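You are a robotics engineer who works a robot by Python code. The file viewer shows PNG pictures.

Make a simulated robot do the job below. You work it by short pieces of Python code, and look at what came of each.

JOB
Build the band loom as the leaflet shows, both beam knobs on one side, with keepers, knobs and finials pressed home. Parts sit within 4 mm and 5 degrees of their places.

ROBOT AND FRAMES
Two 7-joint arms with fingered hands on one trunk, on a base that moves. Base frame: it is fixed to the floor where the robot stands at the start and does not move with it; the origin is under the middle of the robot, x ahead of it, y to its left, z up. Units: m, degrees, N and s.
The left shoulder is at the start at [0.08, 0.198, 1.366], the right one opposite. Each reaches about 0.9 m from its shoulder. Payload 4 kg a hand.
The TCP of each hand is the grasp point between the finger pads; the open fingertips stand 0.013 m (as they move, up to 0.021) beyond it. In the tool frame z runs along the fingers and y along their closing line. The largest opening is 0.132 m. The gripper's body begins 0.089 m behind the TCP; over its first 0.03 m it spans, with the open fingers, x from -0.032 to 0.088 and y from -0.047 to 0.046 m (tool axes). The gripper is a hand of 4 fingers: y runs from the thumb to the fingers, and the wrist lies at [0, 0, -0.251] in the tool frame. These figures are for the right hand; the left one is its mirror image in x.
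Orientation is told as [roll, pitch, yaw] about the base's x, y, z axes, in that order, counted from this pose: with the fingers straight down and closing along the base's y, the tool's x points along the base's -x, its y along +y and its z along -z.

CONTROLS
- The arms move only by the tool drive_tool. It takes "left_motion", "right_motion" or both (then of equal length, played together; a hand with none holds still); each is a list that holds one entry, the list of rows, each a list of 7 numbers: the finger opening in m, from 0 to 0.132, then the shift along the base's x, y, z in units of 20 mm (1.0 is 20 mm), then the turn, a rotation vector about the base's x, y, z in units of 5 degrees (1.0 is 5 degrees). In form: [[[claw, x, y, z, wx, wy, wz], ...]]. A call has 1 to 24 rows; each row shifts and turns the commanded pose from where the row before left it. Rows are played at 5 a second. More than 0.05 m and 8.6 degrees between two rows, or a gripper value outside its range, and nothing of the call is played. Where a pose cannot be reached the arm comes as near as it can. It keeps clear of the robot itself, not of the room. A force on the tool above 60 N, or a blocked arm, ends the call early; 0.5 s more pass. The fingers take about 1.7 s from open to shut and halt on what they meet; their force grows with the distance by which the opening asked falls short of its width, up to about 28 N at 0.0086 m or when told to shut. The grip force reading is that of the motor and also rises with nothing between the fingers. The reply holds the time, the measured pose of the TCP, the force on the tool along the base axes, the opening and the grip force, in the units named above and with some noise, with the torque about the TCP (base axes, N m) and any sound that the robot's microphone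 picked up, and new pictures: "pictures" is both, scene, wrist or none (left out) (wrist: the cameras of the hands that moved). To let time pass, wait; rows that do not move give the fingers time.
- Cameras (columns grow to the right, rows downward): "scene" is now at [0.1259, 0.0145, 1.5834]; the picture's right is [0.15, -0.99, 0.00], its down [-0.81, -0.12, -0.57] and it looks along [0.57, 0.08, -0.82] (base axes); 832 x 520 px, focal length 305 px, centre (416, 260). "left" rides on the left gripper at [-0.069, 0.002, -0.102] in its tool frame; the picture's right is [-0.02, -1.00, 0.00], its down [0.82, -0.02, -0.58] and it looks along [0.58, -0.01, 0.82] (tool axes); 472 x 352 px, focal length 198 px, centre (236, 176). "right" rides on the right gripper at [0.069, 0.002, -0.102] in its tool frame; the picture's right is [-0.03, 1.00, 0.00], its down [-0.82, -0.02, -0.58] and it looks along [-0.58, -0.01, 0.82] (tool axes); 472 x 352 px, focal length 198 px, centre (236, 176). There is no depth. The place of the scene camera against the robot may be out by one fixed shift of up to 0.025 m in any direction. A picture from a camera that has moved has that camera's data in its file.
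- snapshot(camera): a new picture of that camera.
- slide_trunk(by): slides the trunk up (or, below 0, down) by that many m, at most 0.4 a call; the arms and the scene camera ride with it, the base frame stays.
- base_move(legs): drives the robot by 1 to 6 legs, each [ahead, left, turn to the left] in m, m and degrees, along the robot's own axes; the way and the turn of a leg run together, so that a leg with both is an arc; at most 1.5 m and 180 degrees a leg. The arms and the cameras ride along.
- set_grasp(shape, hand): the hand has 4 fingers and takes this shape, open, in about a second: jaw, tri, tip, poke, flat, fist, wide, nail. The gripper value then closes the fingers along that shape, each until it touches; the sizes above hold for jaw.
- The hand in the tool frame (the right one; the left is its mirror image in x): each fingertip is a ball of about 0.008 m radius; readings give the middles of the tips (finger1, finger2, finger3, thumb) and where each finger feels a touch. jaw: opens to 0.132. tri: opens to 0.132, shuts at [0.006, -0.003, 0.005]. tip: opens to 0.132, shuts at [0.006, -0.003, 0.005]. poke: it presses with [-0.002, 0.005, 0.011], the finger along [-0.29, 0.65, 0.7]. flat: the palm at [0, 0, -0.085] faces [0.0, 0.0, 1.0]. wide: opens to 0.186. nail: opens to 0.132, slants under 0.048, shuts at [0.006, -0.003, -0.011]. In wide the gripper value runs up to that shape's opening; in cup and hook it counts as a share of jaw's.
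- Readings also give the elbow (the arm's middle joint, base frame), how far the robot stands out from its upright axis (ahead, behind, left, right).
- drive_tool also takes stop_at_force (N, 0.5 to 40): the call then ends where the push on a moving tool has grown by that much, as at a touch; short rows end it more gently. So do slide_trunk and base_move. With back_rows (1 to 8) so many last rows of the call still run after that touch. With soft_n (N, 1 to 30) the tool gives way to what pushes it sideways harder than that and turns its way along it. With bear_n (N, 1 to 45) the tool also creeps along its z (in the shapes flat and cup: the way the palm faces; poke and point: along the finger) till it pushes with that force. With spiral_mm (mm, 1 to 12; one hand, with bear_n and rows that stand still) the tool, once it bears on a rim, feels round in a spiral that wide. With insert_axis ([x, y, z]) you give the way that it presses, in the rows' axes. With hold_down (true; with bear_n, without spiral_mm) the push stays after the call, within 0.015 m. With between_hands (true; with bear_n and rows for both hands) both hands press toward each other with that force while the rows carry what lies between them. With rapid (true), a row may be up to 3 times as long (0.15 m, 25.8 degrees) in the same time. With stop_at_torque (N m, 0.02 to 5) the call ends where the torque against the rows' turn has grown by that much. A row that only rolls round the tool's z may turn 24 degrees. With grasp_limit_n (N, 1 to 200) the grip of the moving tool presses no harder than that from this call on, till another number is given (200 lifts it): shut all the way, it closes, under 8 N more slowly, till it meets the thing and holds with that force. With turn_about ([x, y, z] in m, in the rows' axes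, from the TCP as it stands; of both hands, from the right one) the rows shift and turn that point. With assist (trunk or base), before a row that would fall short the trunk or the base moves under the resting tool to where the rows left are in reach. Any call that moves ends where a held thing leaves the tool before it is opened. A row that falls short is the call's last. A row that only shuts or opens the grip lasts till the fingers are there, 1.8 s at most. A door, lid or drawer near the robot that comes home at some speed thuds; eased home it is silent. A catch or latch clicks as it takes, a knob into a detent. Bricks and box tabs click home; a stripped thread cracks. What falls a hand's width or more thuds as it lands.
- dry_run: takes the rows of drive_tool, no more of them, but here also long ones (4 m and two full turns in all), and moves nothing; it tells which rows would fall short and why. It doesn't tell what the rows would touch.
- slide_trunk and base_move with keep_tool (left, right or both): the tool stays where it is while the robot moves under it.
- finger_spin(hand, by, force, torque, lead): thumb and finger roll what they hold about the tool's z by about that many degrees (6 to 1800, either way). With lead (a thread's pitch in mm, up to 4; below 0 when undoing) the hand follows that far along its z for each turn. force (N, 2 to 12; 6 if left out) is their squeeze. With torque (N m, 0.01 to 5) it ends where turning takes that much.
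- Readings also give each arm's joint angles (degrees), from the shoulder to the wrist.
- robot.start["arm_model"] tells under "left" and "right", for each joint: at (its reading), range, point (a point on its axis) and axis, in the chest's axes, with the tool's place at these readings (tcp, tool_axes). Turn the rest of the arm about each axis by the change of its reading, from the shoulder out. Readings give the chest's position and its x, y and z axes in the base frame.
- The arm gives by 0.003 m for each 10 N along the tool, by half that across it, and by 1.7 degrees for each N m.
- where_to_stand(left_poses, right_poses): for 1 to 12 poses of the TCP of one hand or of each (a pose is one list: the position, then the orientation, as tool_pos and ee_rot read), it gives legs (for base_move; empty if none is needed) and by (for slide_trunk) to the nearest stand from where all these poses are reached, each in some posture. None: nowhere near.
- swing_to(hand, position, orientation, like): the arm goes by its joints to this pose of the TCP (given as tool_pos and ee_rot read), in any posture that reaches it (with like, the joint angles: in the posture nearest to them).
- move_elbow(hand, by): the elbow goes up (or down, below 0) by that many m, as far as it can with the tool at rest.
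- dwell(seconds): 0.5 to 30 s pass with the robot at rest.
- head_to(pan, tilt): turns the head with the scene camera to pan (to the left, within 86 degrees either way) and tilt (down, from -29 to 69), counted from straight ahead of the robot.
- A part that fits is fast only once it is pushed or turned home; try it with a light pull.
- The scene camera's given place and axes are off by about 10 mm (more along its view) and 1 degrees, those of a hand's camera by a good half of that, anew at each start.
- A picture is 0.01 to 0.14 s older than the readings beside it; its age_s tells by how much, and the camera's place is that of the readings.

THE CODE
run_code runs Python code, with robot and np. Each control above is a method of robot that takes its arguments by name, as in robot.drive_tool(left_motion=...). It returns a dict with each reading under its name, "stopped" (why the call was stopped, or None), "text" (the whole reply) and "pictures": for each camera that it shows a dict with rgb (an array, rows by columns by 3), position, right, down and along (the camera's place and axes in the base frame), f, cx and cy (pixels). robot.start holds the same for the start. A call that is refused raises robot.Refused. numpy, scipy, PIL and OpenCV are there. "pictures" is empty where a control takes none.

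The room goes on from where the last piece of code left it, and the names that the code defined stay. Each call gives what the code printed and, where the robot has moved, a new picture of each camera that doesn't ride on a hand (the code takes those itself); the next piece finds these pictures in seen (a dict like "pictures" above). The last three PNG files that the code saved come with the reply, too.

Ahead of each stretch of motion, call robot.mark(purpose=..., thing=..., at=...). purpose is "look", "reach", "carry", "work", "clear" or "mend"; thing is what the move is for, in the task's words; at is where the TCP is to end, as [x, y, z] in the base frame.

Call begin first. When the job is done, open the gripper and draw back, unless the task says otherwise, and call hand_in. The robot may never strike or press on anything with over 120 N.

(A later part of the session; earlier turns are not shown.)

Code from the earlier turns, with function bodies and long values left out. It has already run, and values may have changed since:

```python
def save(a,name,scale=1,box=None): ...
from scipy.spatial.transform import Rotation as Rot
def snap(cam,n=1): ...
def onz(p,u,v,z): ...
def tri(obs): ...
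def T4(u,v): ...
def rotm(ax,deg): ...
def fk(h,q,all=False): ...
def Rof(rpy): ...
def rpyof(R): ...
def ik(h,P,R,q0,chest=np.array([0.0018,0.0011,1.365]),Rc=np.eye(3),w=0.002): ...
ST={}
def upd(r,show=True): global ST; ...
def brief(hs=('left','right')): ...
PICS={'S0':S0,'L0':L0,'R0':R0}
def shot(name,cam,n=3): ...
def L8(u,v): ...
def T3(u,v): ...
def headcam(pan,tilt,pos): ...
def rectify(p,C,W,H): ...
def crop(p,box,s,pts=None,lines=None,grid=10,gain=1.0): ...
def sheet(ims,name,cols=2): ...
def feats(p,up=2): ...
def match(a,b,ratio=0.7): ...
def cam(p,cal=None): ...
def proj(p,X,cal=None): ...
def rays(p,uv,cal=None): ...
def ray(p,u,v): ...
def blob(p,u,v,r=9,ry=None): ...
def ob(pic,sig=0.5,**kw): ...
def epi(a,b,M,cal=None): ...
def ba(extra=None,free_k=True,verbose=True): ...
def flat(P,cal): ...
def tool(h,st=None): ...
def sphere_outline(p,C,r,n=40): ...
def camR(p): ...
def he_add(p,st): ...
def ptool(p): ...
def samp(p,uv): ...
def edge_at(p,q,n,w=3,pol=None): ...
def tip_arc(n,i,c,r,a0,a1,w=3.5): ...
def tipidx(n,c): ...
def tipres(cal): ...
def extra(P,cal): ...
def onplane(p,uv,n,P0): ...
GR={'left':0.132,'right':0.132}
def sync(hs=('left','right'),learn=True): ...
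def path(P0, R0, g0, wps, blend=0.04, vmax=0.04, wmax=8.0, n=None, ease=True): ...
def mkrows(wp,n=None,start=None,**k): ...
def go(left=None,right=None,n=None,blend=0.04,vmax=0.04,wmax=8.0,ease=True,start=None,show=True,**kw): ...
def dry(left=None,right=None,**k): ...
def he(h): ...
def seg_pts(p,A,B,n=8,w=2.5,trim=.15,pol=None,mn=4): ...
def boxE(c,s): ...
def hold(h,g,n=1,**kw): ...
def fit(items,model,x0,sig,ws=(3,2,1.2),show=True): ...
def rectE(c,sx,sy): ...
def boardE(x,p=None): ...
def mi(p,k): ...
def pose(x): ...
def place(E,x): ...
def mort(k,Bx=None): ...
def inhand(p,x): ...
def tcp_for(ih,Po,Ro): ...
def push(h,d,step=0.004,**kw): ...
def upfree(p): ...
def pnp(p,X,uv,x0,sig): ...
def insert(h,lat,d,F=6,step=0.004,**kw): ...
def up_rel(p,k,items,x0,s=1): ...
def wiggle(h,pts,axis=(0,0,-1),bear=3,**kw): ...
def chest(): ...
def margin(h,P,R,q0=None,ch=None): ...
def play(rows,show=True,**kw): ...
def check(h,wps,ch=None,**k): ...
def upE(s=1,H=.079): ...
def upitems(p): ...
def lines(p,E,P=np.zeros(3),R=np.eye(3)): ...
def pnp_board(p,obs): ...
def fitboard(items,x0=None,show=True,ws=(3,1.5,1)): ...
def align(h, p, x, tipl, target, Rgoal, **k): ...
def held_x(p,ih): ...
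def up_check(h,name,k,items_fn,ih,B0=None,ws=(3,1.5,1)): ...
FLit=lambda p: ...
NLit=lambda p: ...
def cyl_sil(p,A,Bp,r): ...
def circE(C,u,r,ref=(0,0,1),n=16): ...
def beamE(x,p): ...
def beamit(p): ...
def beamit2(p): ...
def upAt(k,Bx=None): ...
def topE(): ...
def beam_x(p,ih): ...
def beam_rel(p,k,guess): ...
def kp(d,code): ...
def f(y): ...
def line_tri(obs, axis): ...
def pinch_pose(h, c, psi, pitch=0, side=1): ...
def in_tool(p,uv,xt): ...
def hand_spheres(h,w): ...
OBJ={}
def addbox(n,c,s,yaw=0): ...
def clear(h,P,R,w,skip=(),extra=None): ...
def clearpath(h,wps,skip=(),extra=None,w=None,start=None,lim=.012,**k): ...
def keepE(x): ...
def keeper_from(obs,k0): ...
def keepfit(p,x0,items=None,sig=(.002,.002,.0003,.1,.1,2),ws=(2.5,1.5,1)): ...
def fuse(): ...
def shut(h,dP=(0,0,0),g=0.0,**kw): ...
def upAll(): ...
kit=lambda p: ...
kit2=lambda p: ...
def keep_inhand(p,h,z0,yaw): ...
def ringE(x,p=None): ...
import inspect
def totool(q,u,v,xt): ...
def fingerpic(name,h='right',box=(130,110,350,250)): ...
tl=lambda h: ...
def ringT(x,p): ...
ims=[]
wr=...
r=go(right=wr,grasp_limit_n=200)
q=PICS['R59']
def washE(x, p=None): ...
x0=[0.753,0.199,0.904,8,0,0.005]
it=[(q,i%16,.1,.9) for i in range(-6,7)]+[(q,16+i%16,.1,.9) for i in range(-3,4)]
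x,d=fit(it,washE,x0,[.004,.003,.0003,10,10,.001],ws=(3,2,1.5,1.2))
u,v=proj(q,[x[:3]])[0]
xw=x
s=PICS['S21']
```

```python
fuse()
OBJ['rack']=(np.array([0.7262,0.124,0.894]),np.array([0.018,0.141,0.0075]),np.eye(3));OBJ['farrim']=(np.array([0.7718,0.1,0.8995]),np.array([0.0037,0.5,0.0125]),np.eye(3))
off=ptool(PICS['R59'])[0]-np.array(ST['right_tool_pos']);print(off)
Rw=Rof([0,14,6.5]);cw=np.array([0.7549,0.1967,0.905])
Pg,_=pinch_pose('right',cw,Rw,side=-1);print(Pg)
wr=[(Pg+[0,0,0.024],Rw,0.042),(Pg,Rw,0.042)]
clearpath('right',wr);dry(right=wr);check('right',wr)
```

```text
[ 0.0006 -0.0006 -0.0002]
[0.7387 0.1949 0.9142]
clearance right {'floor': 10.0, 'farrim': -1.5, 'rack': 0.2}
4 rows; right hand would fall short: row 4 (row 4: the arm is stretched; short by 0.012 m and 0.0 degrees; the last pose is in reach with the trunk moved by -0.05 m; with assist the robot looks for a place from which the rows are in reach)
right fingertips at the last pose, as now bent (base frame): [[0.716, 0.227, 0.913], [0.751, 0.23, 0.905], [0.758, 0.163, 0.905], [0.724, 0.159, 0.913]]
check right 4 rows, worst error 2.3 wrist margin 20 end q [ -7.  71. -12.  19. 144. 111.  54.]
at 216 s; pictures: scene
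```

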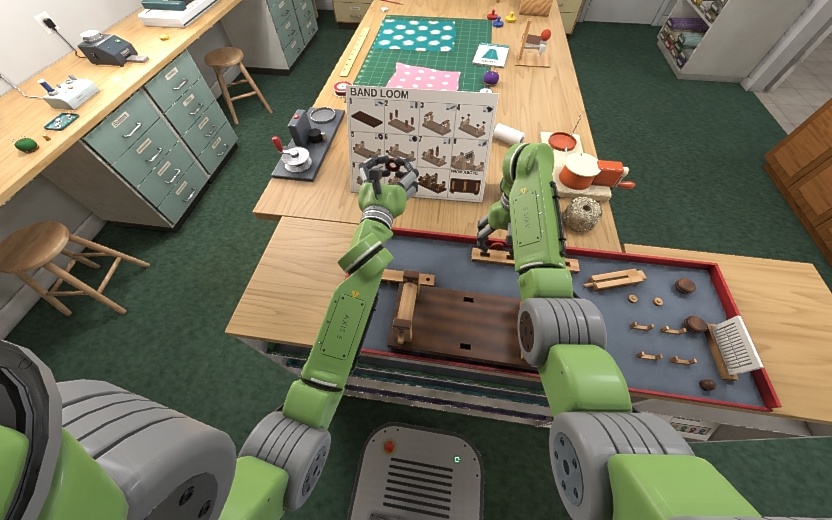

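```python
Rw=Rof([0,11,5.5]);cw=np.array([0.7547,0.1967,0.9062])
Pg,_=pinch_pose('right',cw,Rw,side=-1);print(Pg)
wr=[(Pg+[0,0,0.024],Rw,0.041),(Pg+[0,0,0.01],Rw,0.041)]
clearpath('right',wr+[(Pg,Rw,0.041)])
r=robot.slide_trunk(by=-0.04,keep_tool='right');upd(r);sync(learn=False);fuse()
dry(right=wr+[(Pg,Rw,0.041)])
r=go(right=wr,n=6)
print(ST['right_fingertips'])
q=shot('R60','right')
it=[(q,i%16,.1,.9) for i in range(-6,7)]+[(q,16+i%16,.1,.9) for i in range(-3,4)]
x,d=fit(it,washE,xw,[.003,.003,.001,5,3,.0002],ws=(3,2,1.5,1.2));xw2=x
P,R=ptool(q);print('washer in tool',R.T@(x[:3]-P))
u,v=proj(q,[x[:3]])[0]
crop(q,(u-70,v-55,u+70,v+45),8,gain=1.5,lines=lines(q,washE(x))).save('a.png')
```

```text
[0.7381 0.1951 0.9145]
clearance right {'floor': 11.2, 'farrim': 0.1, 'rack': 1.1}
t 216.8 stopped: None base [0.1044, 0.3313, -0.4] chest [0.1113, 0.3313, 1.3364]
  left [0.7633, 0.4714, 1.1102] [-33.8, -89.8, 33.7] F [0.1, -0.4, 0.1] T [0.01, -0.02, -0.02] w 0.0112 g 5.2 q [-9.4, -29.0, 54.2, 82.7, -23.4, -23.6, 123.9]
  right [0.7264, 0.2024, 0.955] [-0.2, -0.2, -0.1] F [0.2, 0.4, 0.6] T [0.01, -0.01, -0.02] w 0.0524 g 0.0 q [-8.0, 26.5, 36.3, 46.5, 125.7, 140.2, 43.4]
4 rows; every row is in reach
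right fingertips at the last pose, as now bent (base frame): [[0.716, 0.227, 0.913], [0.751, 0.231, 0.906], [0.757, 0.163, 0.906], [0.722, 0.16, 0.913]]
t 218.4 stopped: None base [0.1044, 0.3313, -0.4] chest [0.1118, 0.3313, 1.3364]
  right [0.7389, 0.1953, 0.9247] [0.1, 11.0, 5.3] F [-0.7, 0.1, -0.5] T [0.01, 0.03, 0.01] w 0.0408 g 0.1 q [-7.0, 48.5, 16.8, 28.8, 131.5, 132.7, 42.4]
   exact right [0.7378 0.1969 0.9243] [ 0.21 10.98  5.37]
   > left_touch: [[-0.0144, 0.0078, -0.0039], [0.0142, 0.0085, -0.0043], [0.0141, -0.0073, -0.0052], [-0.0142, -0.009, -0.0042]]
   > stops so far: 1
[[0.018, 0.029, 0.0054], [-0.018, 0.0285, 0.0057], [-0.0184, -0.029, 0.0049], [0.0182, -0.028, 0.0047]]
fit [ 0.7548  0.1976  0.9019  7.1768 -0.4779  0.0052] 
 sd [0.0004 0.0001 0.0008 0.3637 0.4301 0.0001] 
 res [(10, 0.07), (11, 0.07), (12, -0.19), (13, 0.19), (14, 0.07), (15, 0.07), (0, -0.07), (1, -0.09), (2, 0.15), (3, -0.19), (4, -0.36), (5, 0.18), (6, -0.18), (29, 0.05), (30, -0.08), (31, -0.21), (16, -0.21), (17, 0.02), (18, 0.25), (19, 0.36)]
washer in tool [-0.0209 -0.001   0.0188]
at 218 s; pictures: scene, a.png
```

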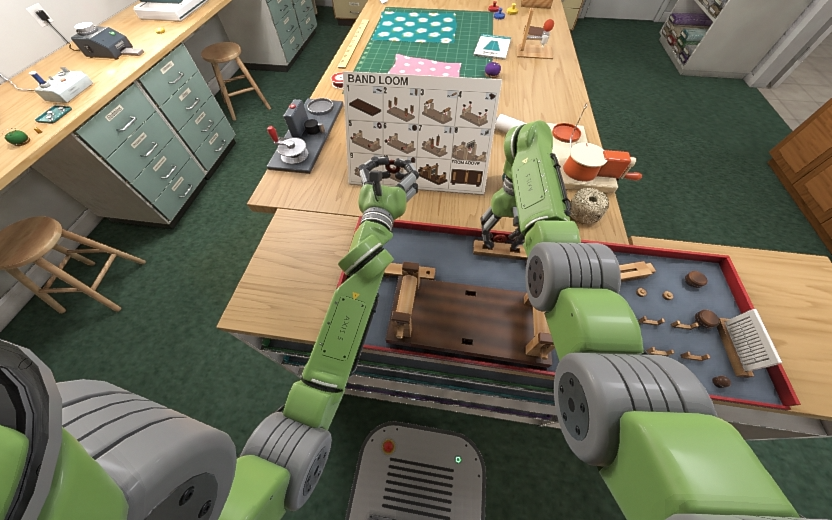

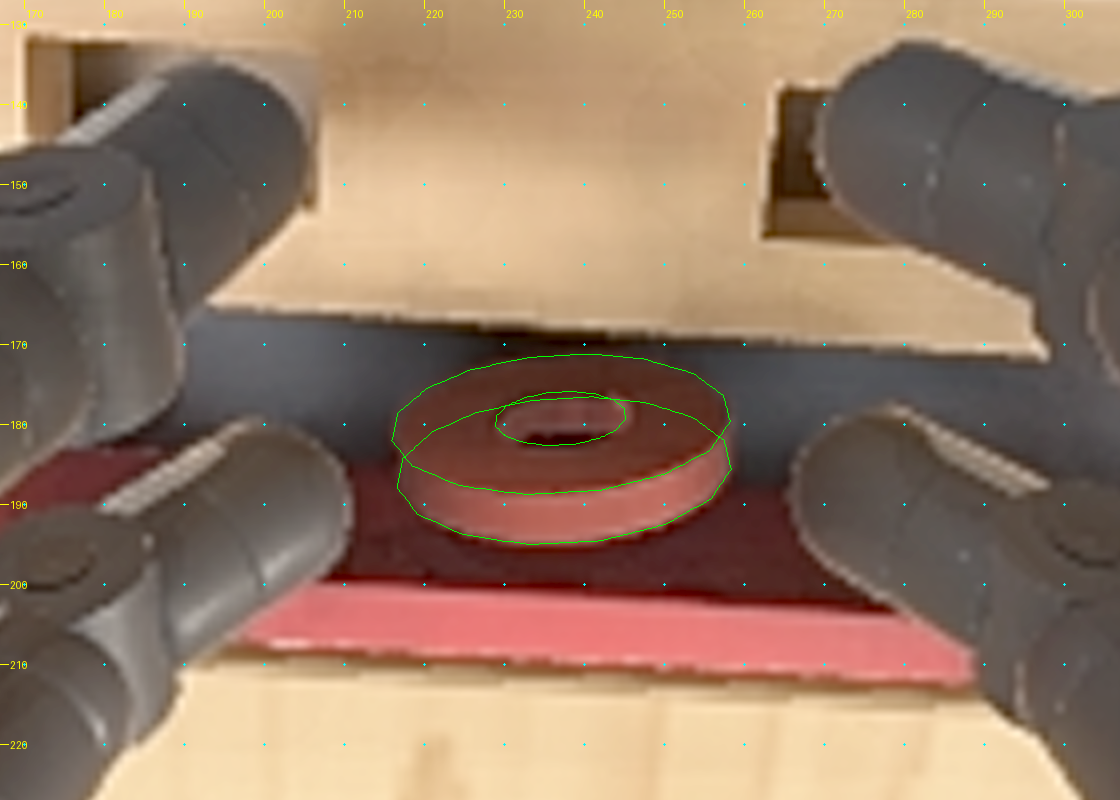

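```python
r=insert('right',[0,-0.0008,0],[0,0,-0.0098],F=2.5,step=0.0035)
print(ST.get('right_touch'))
q=shot('R61','right',2)
it=[(q,i%16,.1,.9) for i in range(-6,7)]+[(q,16+i%16,.1,.9) for i in range(-3,4)]
x0=xw2.copy();x0[2]=0.903
x,d=fit(it,washE,x0,[.003,.003,.001,5,3,.0002],ws=(3,2,1.5,1.2))
P,R=ptool(q);print('washer in tool',R.T@(x[:3]-P))
u,v=proj(q,[x[:3]])[0]
crop(q,(u-70,v-60,u+70,v+40),8,gain=1.5,lines=lines(q,washE(x))).save('a.png')
```

```text
t 219.7 stopped: None base [0.1043, 0.3313, -0.4] chest [0.1112, 0.3313, 1.3364]
  right [0.7365, 0.1953, 0.9148] [0.1, 11.0, 5.2] F [-1.2, -0.3, 0.3] T [-0.03, -0.02, -0.06] w 0.0407 g 0.0 q [-6.8, 49.0, 14.7, 29.2, 133.0, 130.4, 43.9]
   exact right [0.7376 0.1947 0.9143] [ 0.05 11.08  5.23]
   > left_touch: [[-0.0141, 0.008, -0.0046], [0.0138, 0.0082, -0.0036], [0.0141, -0.008, -0.0039], [-0.0136, -0.0085, -0.004]]
   > right_touch: [-, -, [-0.025, -0.0378, -0.0051], -]
   > stops so far: 1
   went [-0.0002 -0.0022 -0.01  ]
[None, None, [-0.025, -0.0378, -0.0051], None]
fit [0.7556 0.1969 0.9013 7.3505 0.2896 0.0053] 
 sd [0.0004 0.0001 0.0007 0.3301 0.4039 0.0001] 
 res [(10, -0.1), (11, 0.15), (12, -0.09), (13, 0.17), (14, 0.05), (15, 0.04), (0, -0.09), (1, -0.1), (2, 0.15), (3, -0.22), (4, 0.04), (5, 0.04), (6, 0.04), (29, 0.05), (30, -0.07), (31, -0.19), (16, -0.07), (17, 0.04), (18, 0.17), (19, 0.04)]
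washer in tool [-0.0203  0.0005  0.0093]
at 220 s; pictures: scene, a.png
```

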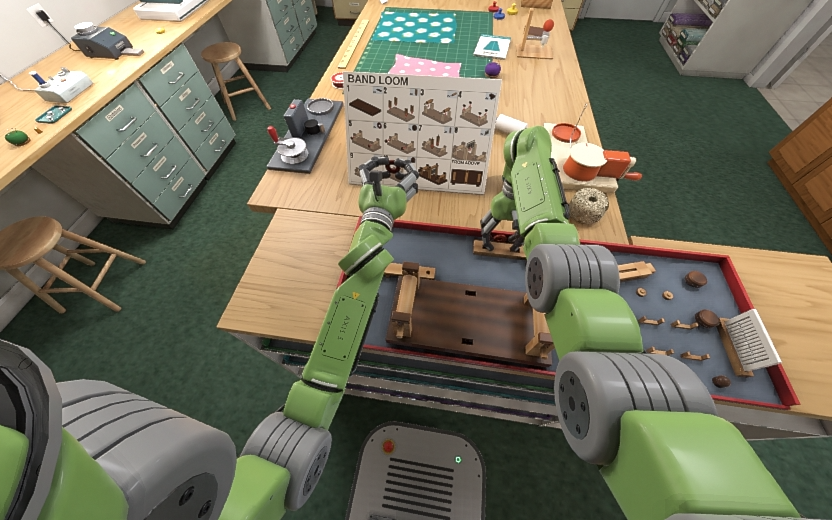

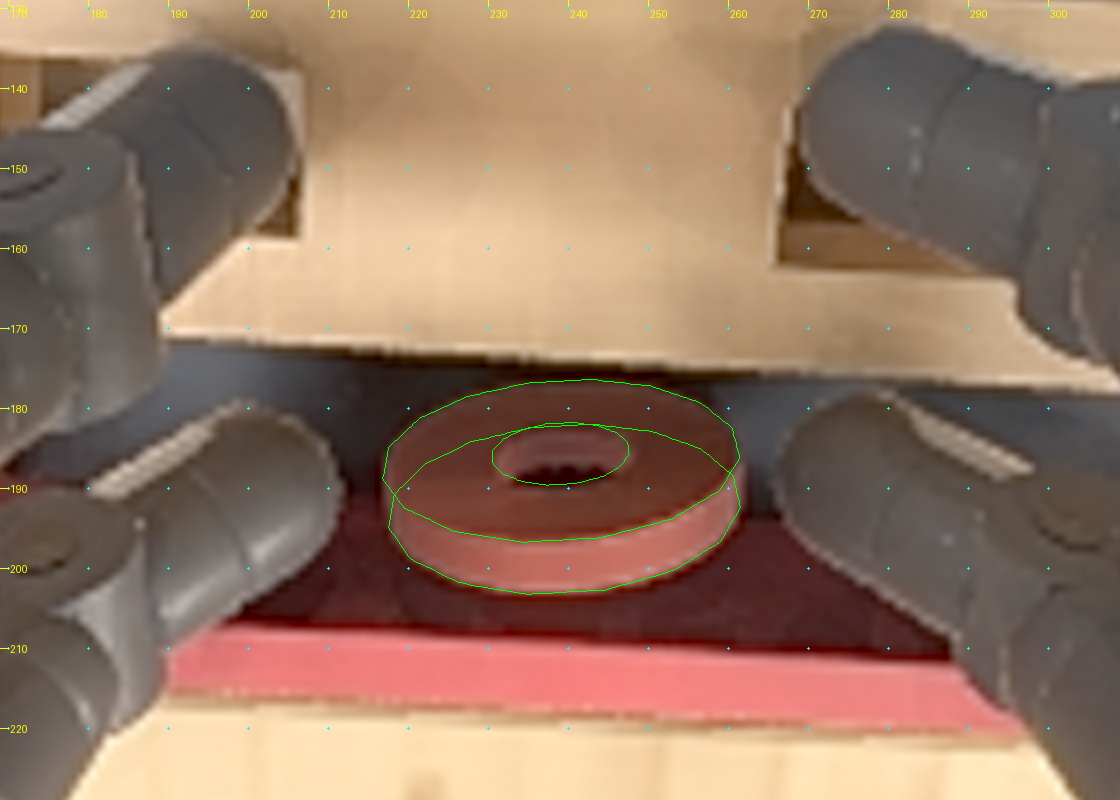

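```python
r=play({'right':[[0.034,0,0,0,0,0,0],[0.0,0,0,0,0,0,0]]},grasp_limit_n=12)
print(ST['right_fingertips'])
for k in range(3):
    if ST['right_grip_force']>5: break
    r=play({'right':[[0.0,0,0,0,0,0,0]]});print(ST['right_fingertips'])
q=shot('R62','right',2)
crop(q,(168,130,308,230),8,gain=1.5).save('a.png')
```

```text
t 225.3 stopped: None base [0.1044, 0.3313, -0.4] chest [0.1113, 0.3313, 1.3364]
  right [0.7381, 0.194, 0.9146] [0.1, 10.9, 5.2] F [-1.5, -0.9, 1.6] T [-0.01, -0.04, -0.03] w 0.0259 g 11.9 q [-6.8, 49.0, 14.7, 29.2, 133.0, 130.4, 43.8]
   exact right [0.7382 0.1947 0.9148] [ 0.11 11.    5.28]
   > left_mean force: [-0.15, -0.03, -0.19]
   > left_touch: [[-0.0135, 0.0074, -0.0023], [0.0133, 0.0079, -0.0041], [0.0144, -0.0069, -0.0052], [-0.014, -0.0078, -0.0041]]
   > right_mean force: [-0.87, -0.1, 1.5]
   > right_touch: [-, [-0.019, 0.0177, 0.0036], [-0.0191, -0.0157, 0.0037], -]
   > stops so far: 1
[[0.0177, 0.0067, -0.0012], [-0.0183, 0.0194, 0.0031], [-0.0181, -0.0202, 0.0025], [0.0186, -0.0122, 0.0003]]
at 226 s; pictures: scene, a.png
```

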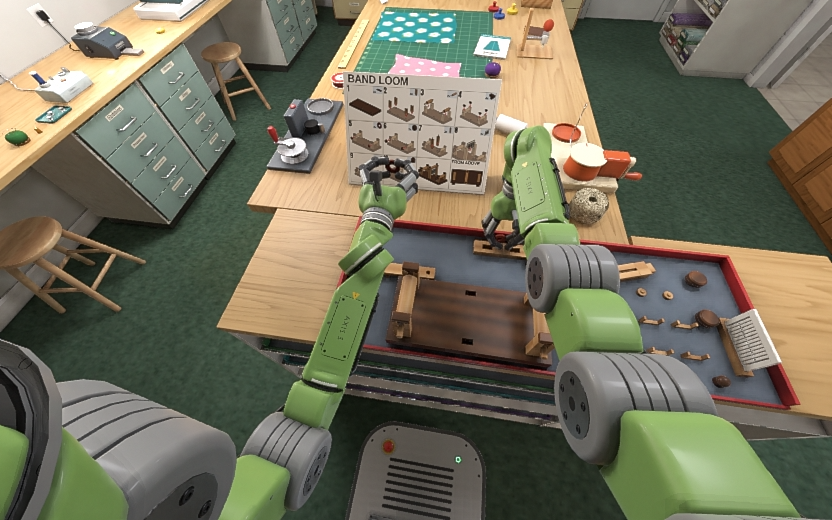

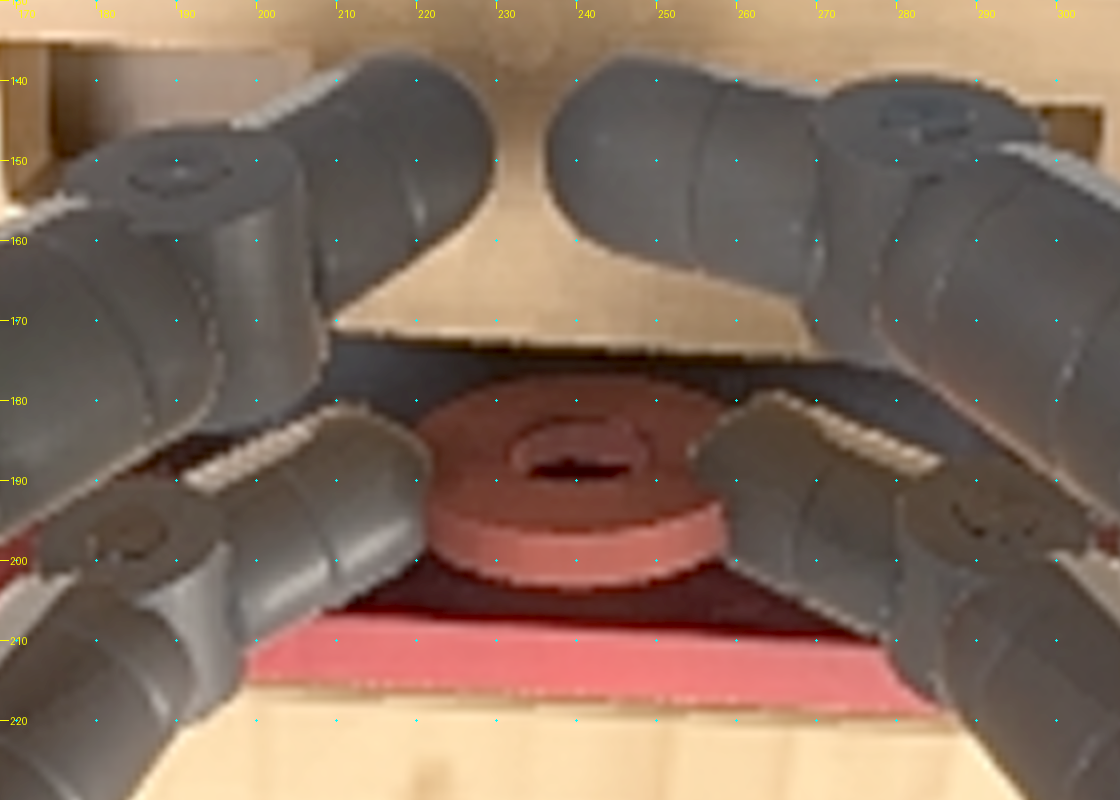

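```python
robot.mark(purpose="carry",thing="red washer",at=[0.727,0.195,0.955])
r=play({'right':[[0.0,x,0,z,0,0,0] for x,z in((-0.05,0.15),(0,0.35),(0,0.5),(-0.2,0.5),(-0.3,0.4))]})
print(ST['right_fingertips'])
q=shot('R63','right',2)
def washT(x,p):
    P,R=ptool(p);n=R@rotm([0,0,1],x[3])@rotm([0,1,0],x[4])@np.array([-1,0,0.]);C=P+R@np.array(x[:3]);up=-R[:,2]
    return circE(C-n*.0026,n,0.0169,ref=up)+circE(C+n*.0026,n,0.0169,ref=up)+circE(C-n*.0026,n,0.0066,ref=up)
itw=lambda q:[(q,i%16,.1,.9) for i in(-2,-1,0,1,2,6,7,8,9,10)]+[(q,16+i%16,.1,.9) for i in range(-2,3)]
xt,d=fit(itw(q),washT,[-0.0195,0.001,0.008,-2,-11],[.002,.002,.002,4,8],ws=(3,2,1.5,1.2))
crop(q,(168,130,308,230),8,gain=1.5,lines=lines(q,washT(xt,q))).save('a.png')
```

```text
t 227.5 stopped: None base [0.1044, 0.3313, -0.4] chest [0.1116, 0.3312, 1.3364]
  right [0.7259, 0.1946, 0.9525] [0.1, 10.9, 5.3] F [0.2, 0.0, 0.6] T [0.02, 0.01, -0.01] w 0.0259 g 11.8 q [-7.0, 41.6, 28.3, 29.5, 124.6, 142.4, 35.6]
   exact right [0.7274 0.1965 0.9511] [ 0.09 10.96  5.41]
   > left_touch: [[-0.0134, 0.008, -0.0035], [0.0136, 0.0078, -0.0043], [0.0141, -0.0083, -0.0048], [-0.0137, -0.0094, -0.0042]]
   > right_touch: [-, [-0.0192, 0.0168, 0.0041], [-0.0195, -0.0139, 0.0048], -]
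   > stops so far: 1
[[0.0177, 0.0067, -0.0012], [-0.0183, 0.0194, 0.0031], [-0.0181, -0.0202, 0.0025], [0.0186, -0.0122, 0.0003]]
fit [ -0.0203   0.0013   0.0094  -0.413  -10.8237] 
 sd [0.001  0.0002 0.0013 0.5237 0.5226] 
 res [(14, -0.1), (15, 0.05), (0, -0.09), (1, 0.14), (2, -0.24), (6, 0.17), (7, -0.08), (8, 0.16), (9, -0.2), (10, 0.19), (30, 0.03), (31, 0.25), (16, -0.33), (17, 0.03), (18, 0.14)]
at 228 s; pictures: scene, a.png
```

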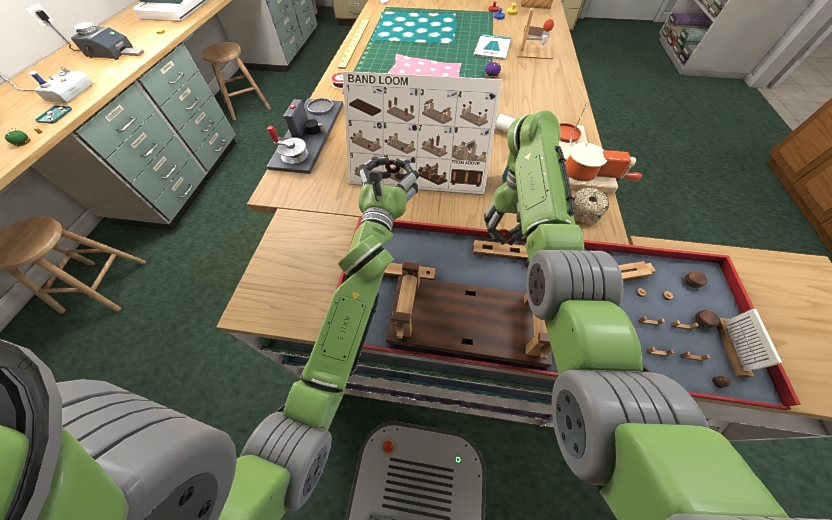

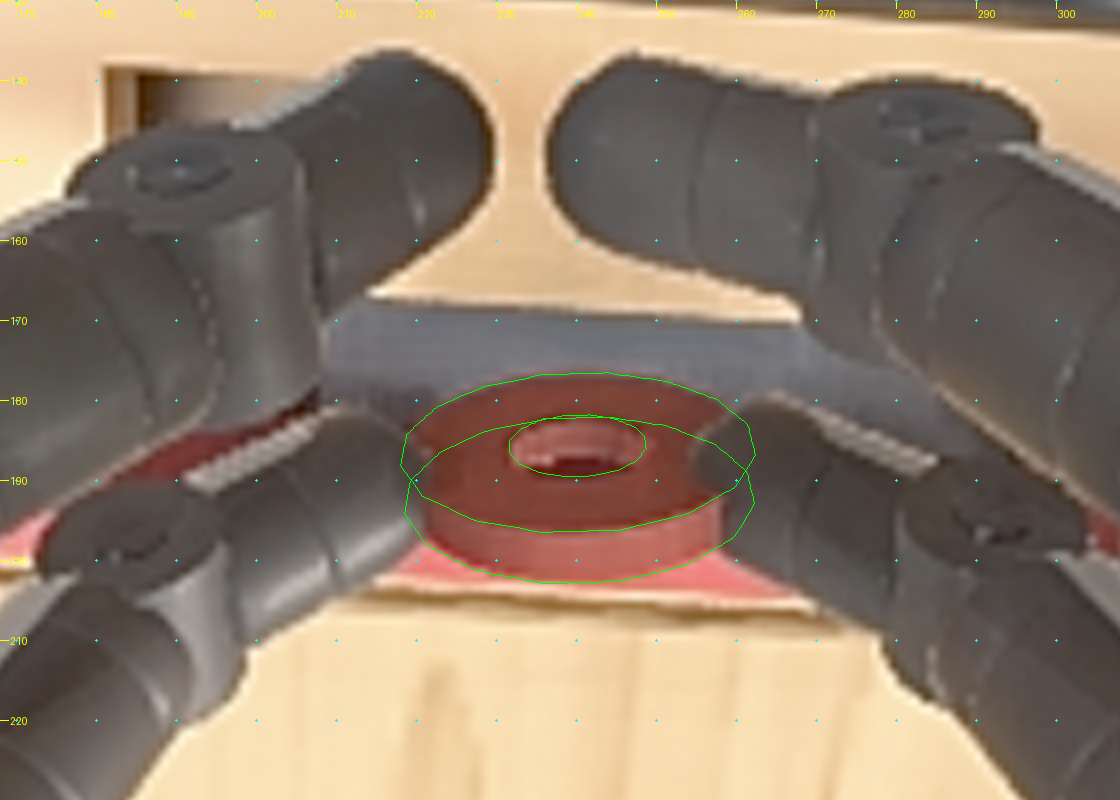

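```python
fuse()
robot.mark(purpose="carry",thing="red washers",at=[0.39,0.128,1.05])
wr=[(np.array([0.72,0.191,1.05]),Rof([0,8,0]),None)]
dry(right=wr)
r=go(right=wr,n=6)
if not r['short'] and tl('right'):
    r=robot.base_move(legs=[[-0.328,-0.065,0.0]]);upd(r);sync(learn=False)
    print(ST.get('right_touch'),ST.get('left_touch'))
q=shot('R64','right',2);p=shot('L33','left',2)
sheet([crop(p,(0,0,472,352),1.7,grid=0),crop(q,(0,0,472,352),1.7,grid=0)],'a.png')
```

```text
4 rows; every row is in reach
right fingertips at the last pose, as now bent (base frame): [[0.702, 0.197, 1.054], [0.737, 0.209, 1.045], [0.737, 0.17, 1.045], [0.701, 0.178, 1.052]]
t 229.8 stopped: None base [0.1044, 0.3313, -0.4] chest [0.1109, 0.3307, 1.3438]
  right [0.7198, 0.1898, 1.0514] [0.0, 7.8, -0.1] F [0.1, 0.6, 0.6] T [-0.02, -0.02, -0.03] w 0.0259 g 11.9 q [-6.3, 35.5, 53.3, 19.3, 114.0, 155.9, 29.3]
   exact right [0.7214 0.1905 1.05  ] [-0.02  7.86  0.02]
   > left_touch: [[-0.0138, 0.0074, -0.0031], [0.0136, 0.0068, -0.0037], [0.0141, -0.0082, -0.0042], [-0.0141, -0.009, -0.0039]]
   > right_touch: [-, [-0.0186, 0.017, 0.0037], [-0.0194, -0.0143, 0.0051], -]
   > stops so far: 1
t 236.9 stopped: stopped in leg 1: the robot was blocked (the scanner: something stands in the base's way); the commanded pose is now the measured one base [-0.1149, 0.2874, -0.7] chest [-0.1131, 0.2885, 1.3434]
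  left [0.5402, 0.4264, 1.1095] [-31.1, -89.7, 31.0] F [-0.6, 0.2, -0.4] T [0.01, -0.01, -0.02] w 0.0105 g 4.7 q [-9.3, -26.4, 48.9, 85.2, -23.6, -23.4, 124.0]
  right [0.4953, 0.1465, 1.0512] [0.0, 7.9, -0.1] F [0.2, 0.5, -1.3] T [0.02, 0.01, 0.02] w 0.0259 g 11.8 q [-6.3, 35.6, 53.2, 19.2, 114.0, 155.9, 29.3]
[None, [-0.0192, 0.017, 0.0047], [-0.0197, -0.0133, 0.0049], None] [[-0.0135, 0.0073, -0.0037], [0.0141, 0.0076, -0.0044], [0.0137, -0.0077, -0.0038], [-0.0154, -0.0086, -0.0041]]
at 238 s; pictures: scene, a.png
```

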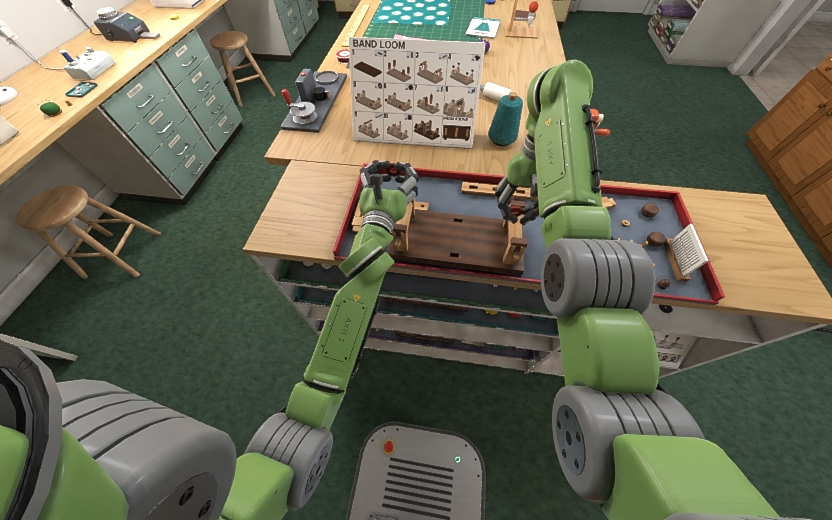

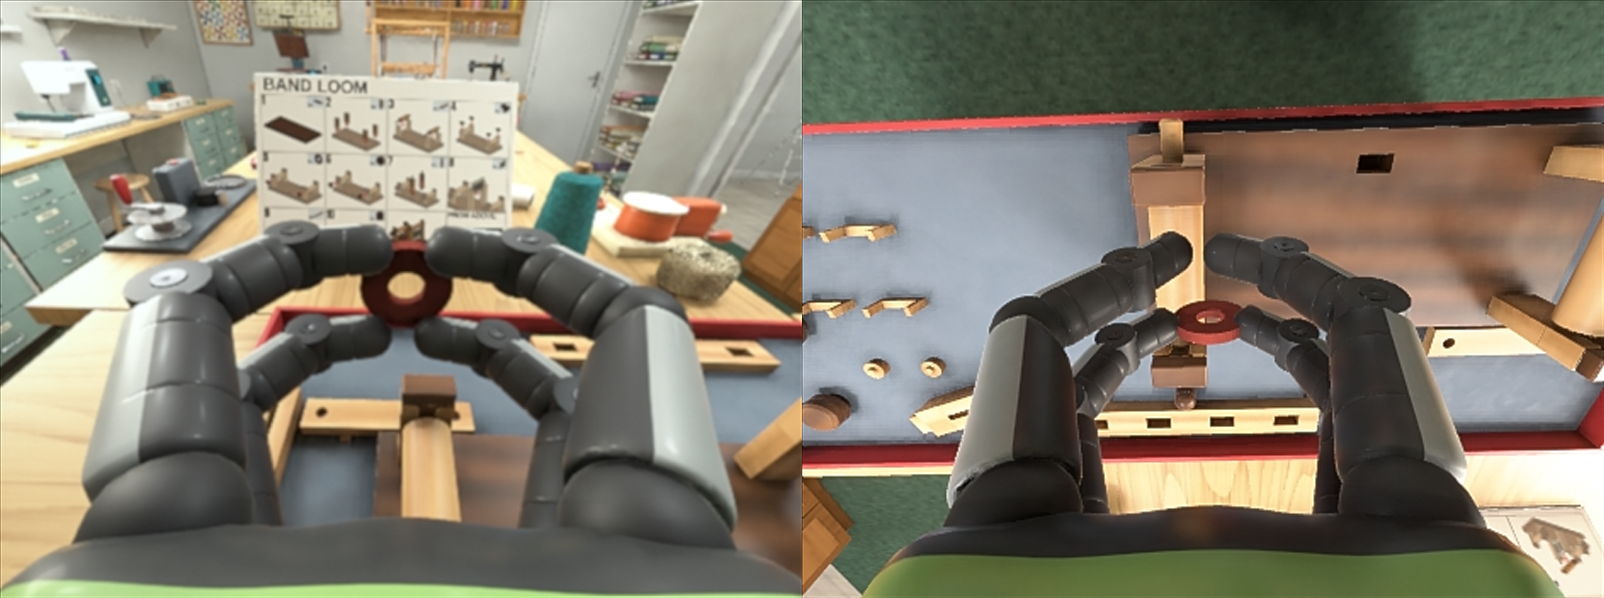

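```python
q=shot('R65','right',3);sync(learn=False);fuse()
def axleE(x,p):
    # x: tip x, y, z, yaw
    u=rotm([0,0,1],x[3])@np.array([1,0,0.]);T=np.array(x[:3])
    return cyl_sil(p,T+u*0.003,T+u*0.022,0.006)+[(T+[0,-.004,0.002],T+[0,.004,0.002])]+circE(T+u*0.0015,u,0.006)
xa=[0.429,0.1285,0.969,-0.5]
u,v=proj(q,[[0.44,0.1285,0.969]])[0]
crop(q,(u-40,v-30,u+40,v+45),12,gain=1.3,lines=lines(q,axleE(xa,q))+lines(q,boxE(OBJ['kpNR'][0],OBJ['kpNR'][1]*2))).save('a.png')
xt,d=fit(itw(q),washT,xt,[.002,.002,.002,4,8],ws=(2,1.5,1.2))
Rw=Rof([0,10,-0.3]);Pp=np.array([0.417,0.1285,0.969])-Rw@xt[:3];print(Pp)
wr=[(np.array([Pp[0]+0.005,Pp[1]+0.003,1.04]),Rw,None),(Pp,Rw,None)]
clearpath('right',wr,w=0.03,extra=np.array([[-0.02,0,0.018,0.009]]));dry(right=wr);check('right',wr)
```

```text
fit [ -0.0207   0.0014   0.01    -0.7695 -10.8311] 
 sd [0.0009 0.0002 0.0011 0.5008 0.4617] 
 res [(14, -0.28), (15, -0.04), (0, 0.06), (1, 0.03), (2, 0.01), (6, 0.17), (7, -0.07), (8, -0.21), (9, -0.08), (10, 0.3), (30, -0.16), (31, 0.32), (16, -0.19), (17, 0.03), (18, -0.11)]
[0.3984 0.1272 0.9824]
clearance right {'axleR': 4.6, 'kpNR': 10.6}
6 rows; every row is in reach
right fingertips at the last pose, as now bent (base frame): [[0.38, 0.133, 0.987], [0.415, 0.145, 0.976], [0.415, 0.106, 0.976], [0.38, 0.114, 0.985]]
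check right 6 rows, worst error 0.0 wrist margin 2 end q [ -5.   2.  78.  27. 113. 157.  27.]
at 242 s; pictures: scene, a.png
```

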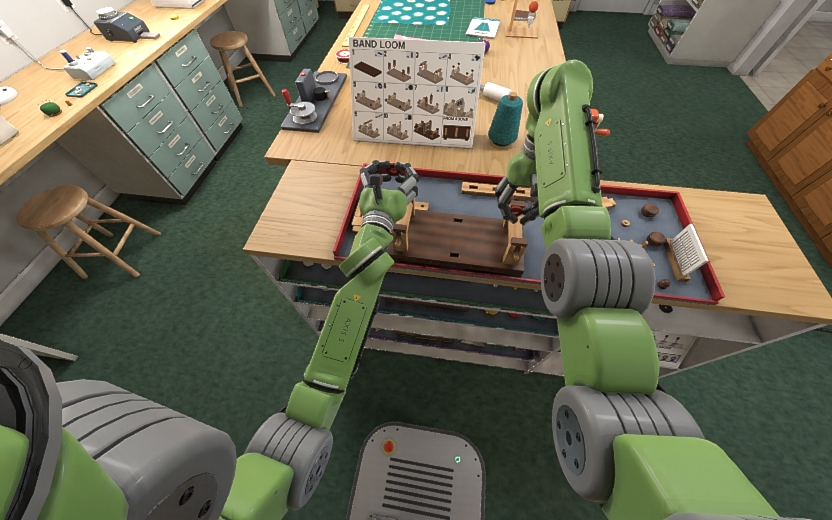

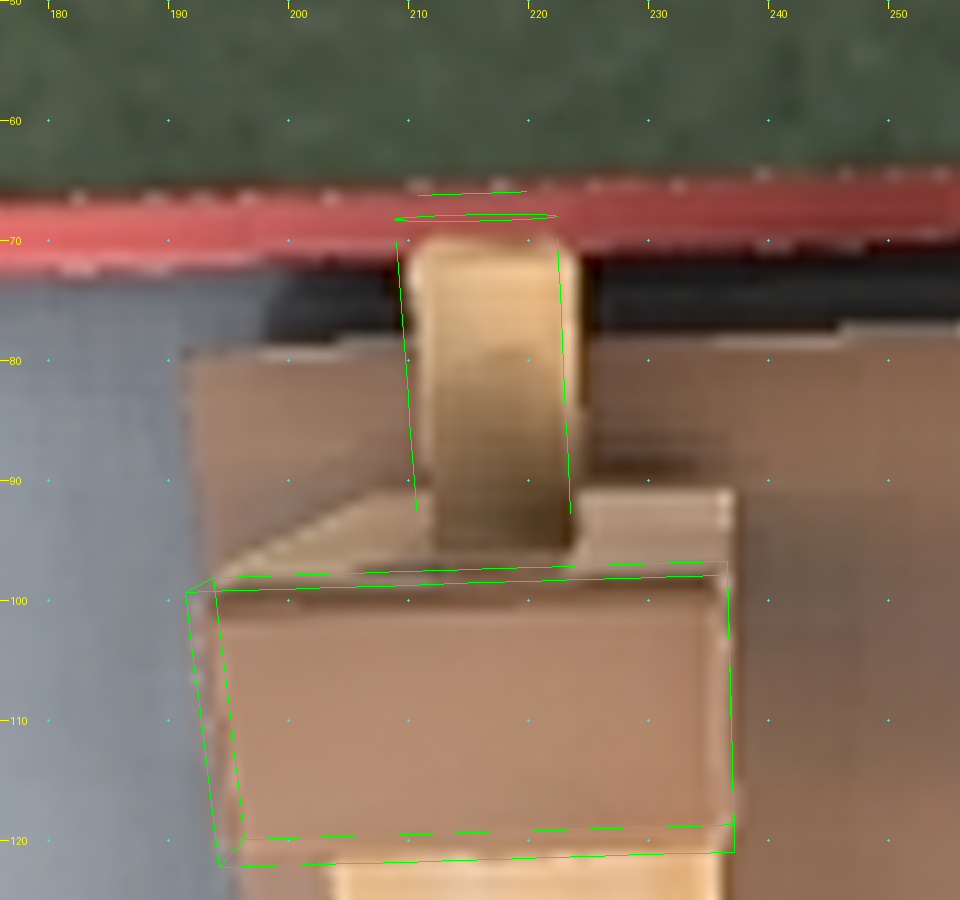

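```python
Pp=np.array([0.4195,0.1295,0.9695])-Rw@xt[:3]
robot.mark(purpose="carry",thing="red washer",at=[float(Pp[0]+0.025),float(Pp[1]),float(Pp[2])])
wr=[(np.array([Pp[0]+0.003,Pp[1]+0.003,1.04]),Rw,None),(Pp,Rw,None)]
r=go(right=wr,n=8)
q=shot('R66','right',2)
u,v=proj(q,[[0.425,0.1295,0.969]])[0]
crop(q,(u-50,v-30,u+50,v+50),12,gain=1.4,lines=lines(q,axleE([0.432,0.1295,0.969,-0.5],q))+lines(q,washT(xt,q))).save('a.png')
crop(q,(u-50,v-30,u+50,v+50),12,gain=1.4).save('b.png')
```

```text
t 244.0 stopped: None base [-0.1149, 0.2875, -0.7] chest [-0.1131, 0.2878, 1.3393]
  right [0.3998, 0.1282, 0.9824] [0.0, 10.3, -0.1] F [-0.1, 0.1, 0.0] T [0.01, -0.02, 0.02] w 0.0259 g 12.6 q [-5.3, 2.1, 81.3, 21.5, 116.2, 153.5, 30.3]
   exact right [0.4007 0.1279 0.9826] [ 0.01 10.07 -0.13]
   > left_touch: [[-0.015, 0.0071, -0.0045], [0.0141, 0.0071, -0.0059], [0.0148, -0.0082, -0.0043], [-0.0153, -0.0094, -0.0047]]
   > right_touch: [-, [-0.0187, 0.0169, 0.0044], [-0.0187, -0.0141, 0.0053], -]
   > stops so far: 2
at 244 s; pictures: scene, a.png, b.png
```

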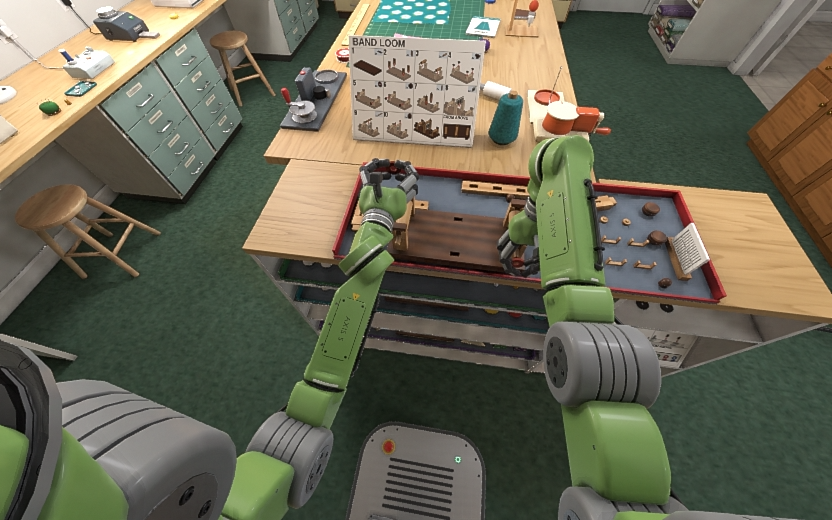

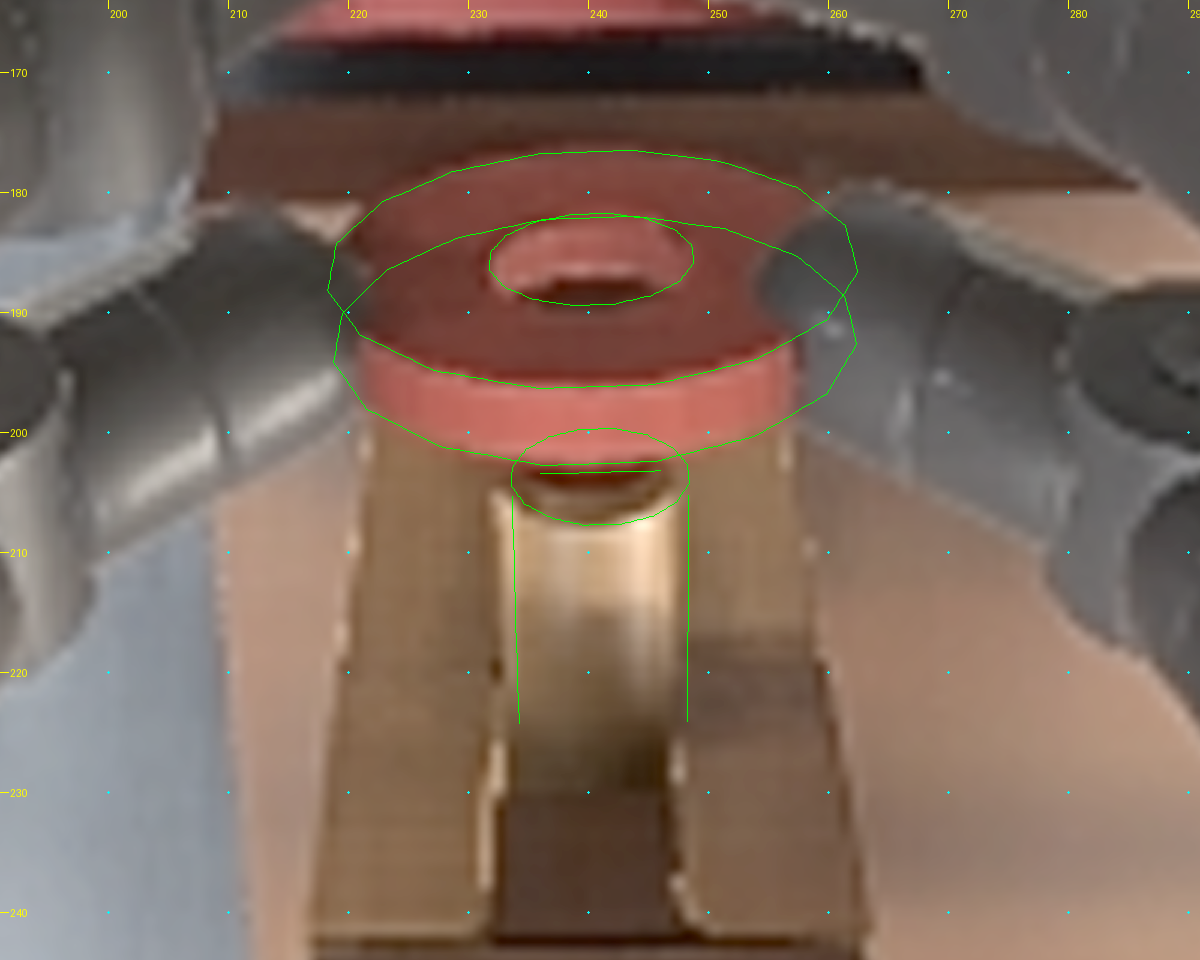

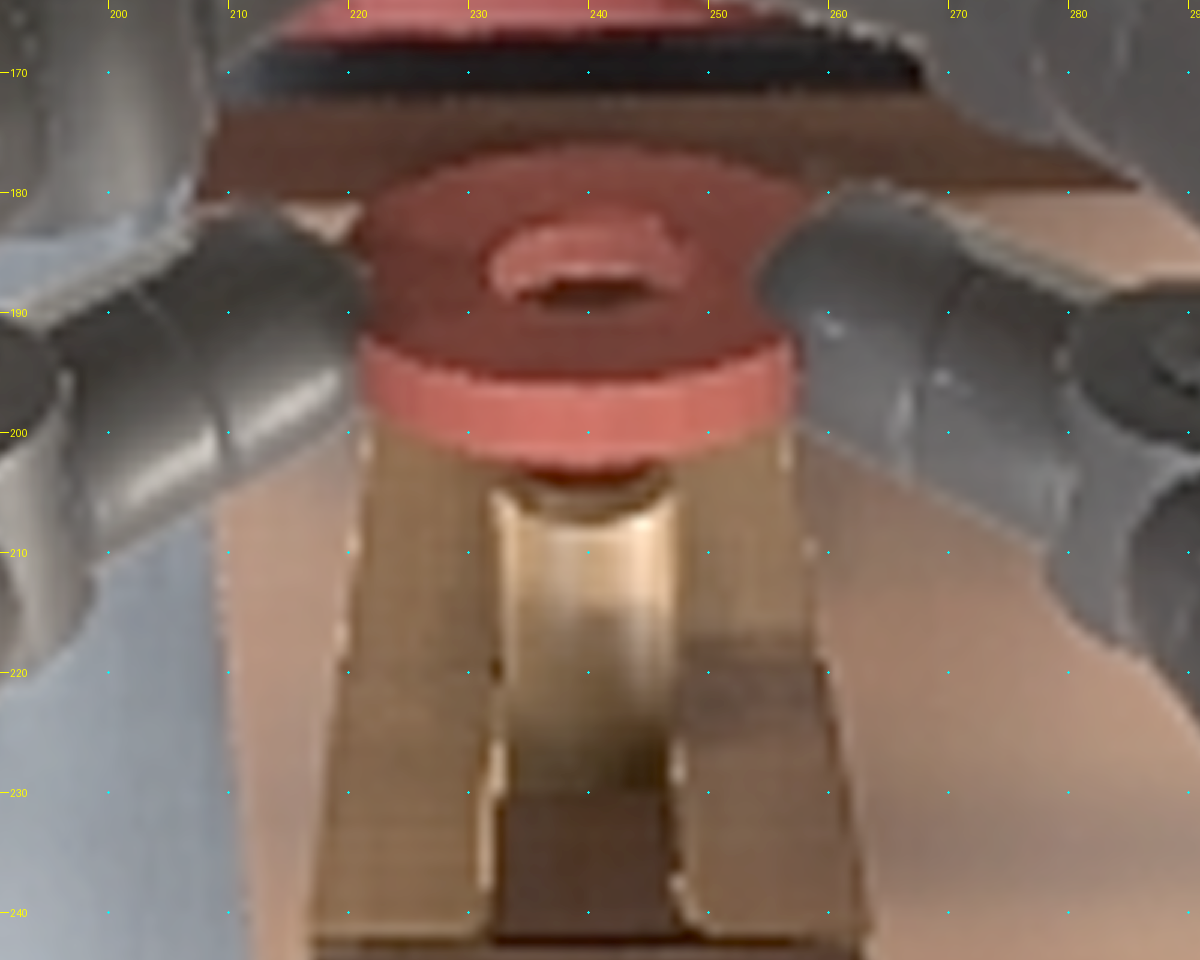

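```python
robot.mark(purpose="work",thing="red washer",at=[0.428,0.1277,0.9812])
r=insert('right',[0.003,-0.0004,-0.0011],[0.0245,-0.0002,0],F=3,step=0.0035)
q=shot('R67','right',2)
crop(q,(185,140,295,250),10,gain=1.4).save('a.png')
```

```text
t 246.9 stopped: None base [-0.1149, 0.2875, -0.7] chest [-0.1127, 0.2879, 1.3393]
  right [0.4274, 0.1278, 0.9823] [0.0, 10.2, -0.1] F [-0.1, -0.2, 0.3] T [0.0, 0.0, 0.01] w 0.0259 g 11.6 q [-4.8, 11.6, 71.8, 20.5, 118.0, 151.2, 31.7]
   exact right [0.4291 0.1257 0.9816] [-0.08 10.23 -0.16]
   > left_touch: [[-0.0134, 0.0077, -0.005], [0.0139, 0.0073, -0.0054], [0.0156, -0.0076, -0.0035], [-0.0145, -0.0084, -0.0029]]
   > right_touch: [-, [-0.0195, 0.0171, 0.0051], [-0.019, -0.0137, 0.0041], -]
   > stops so far: 2
   went [ 0.0284 -0.0022 -0.001 ]
at 247 s; pictures: scene, a.png
```

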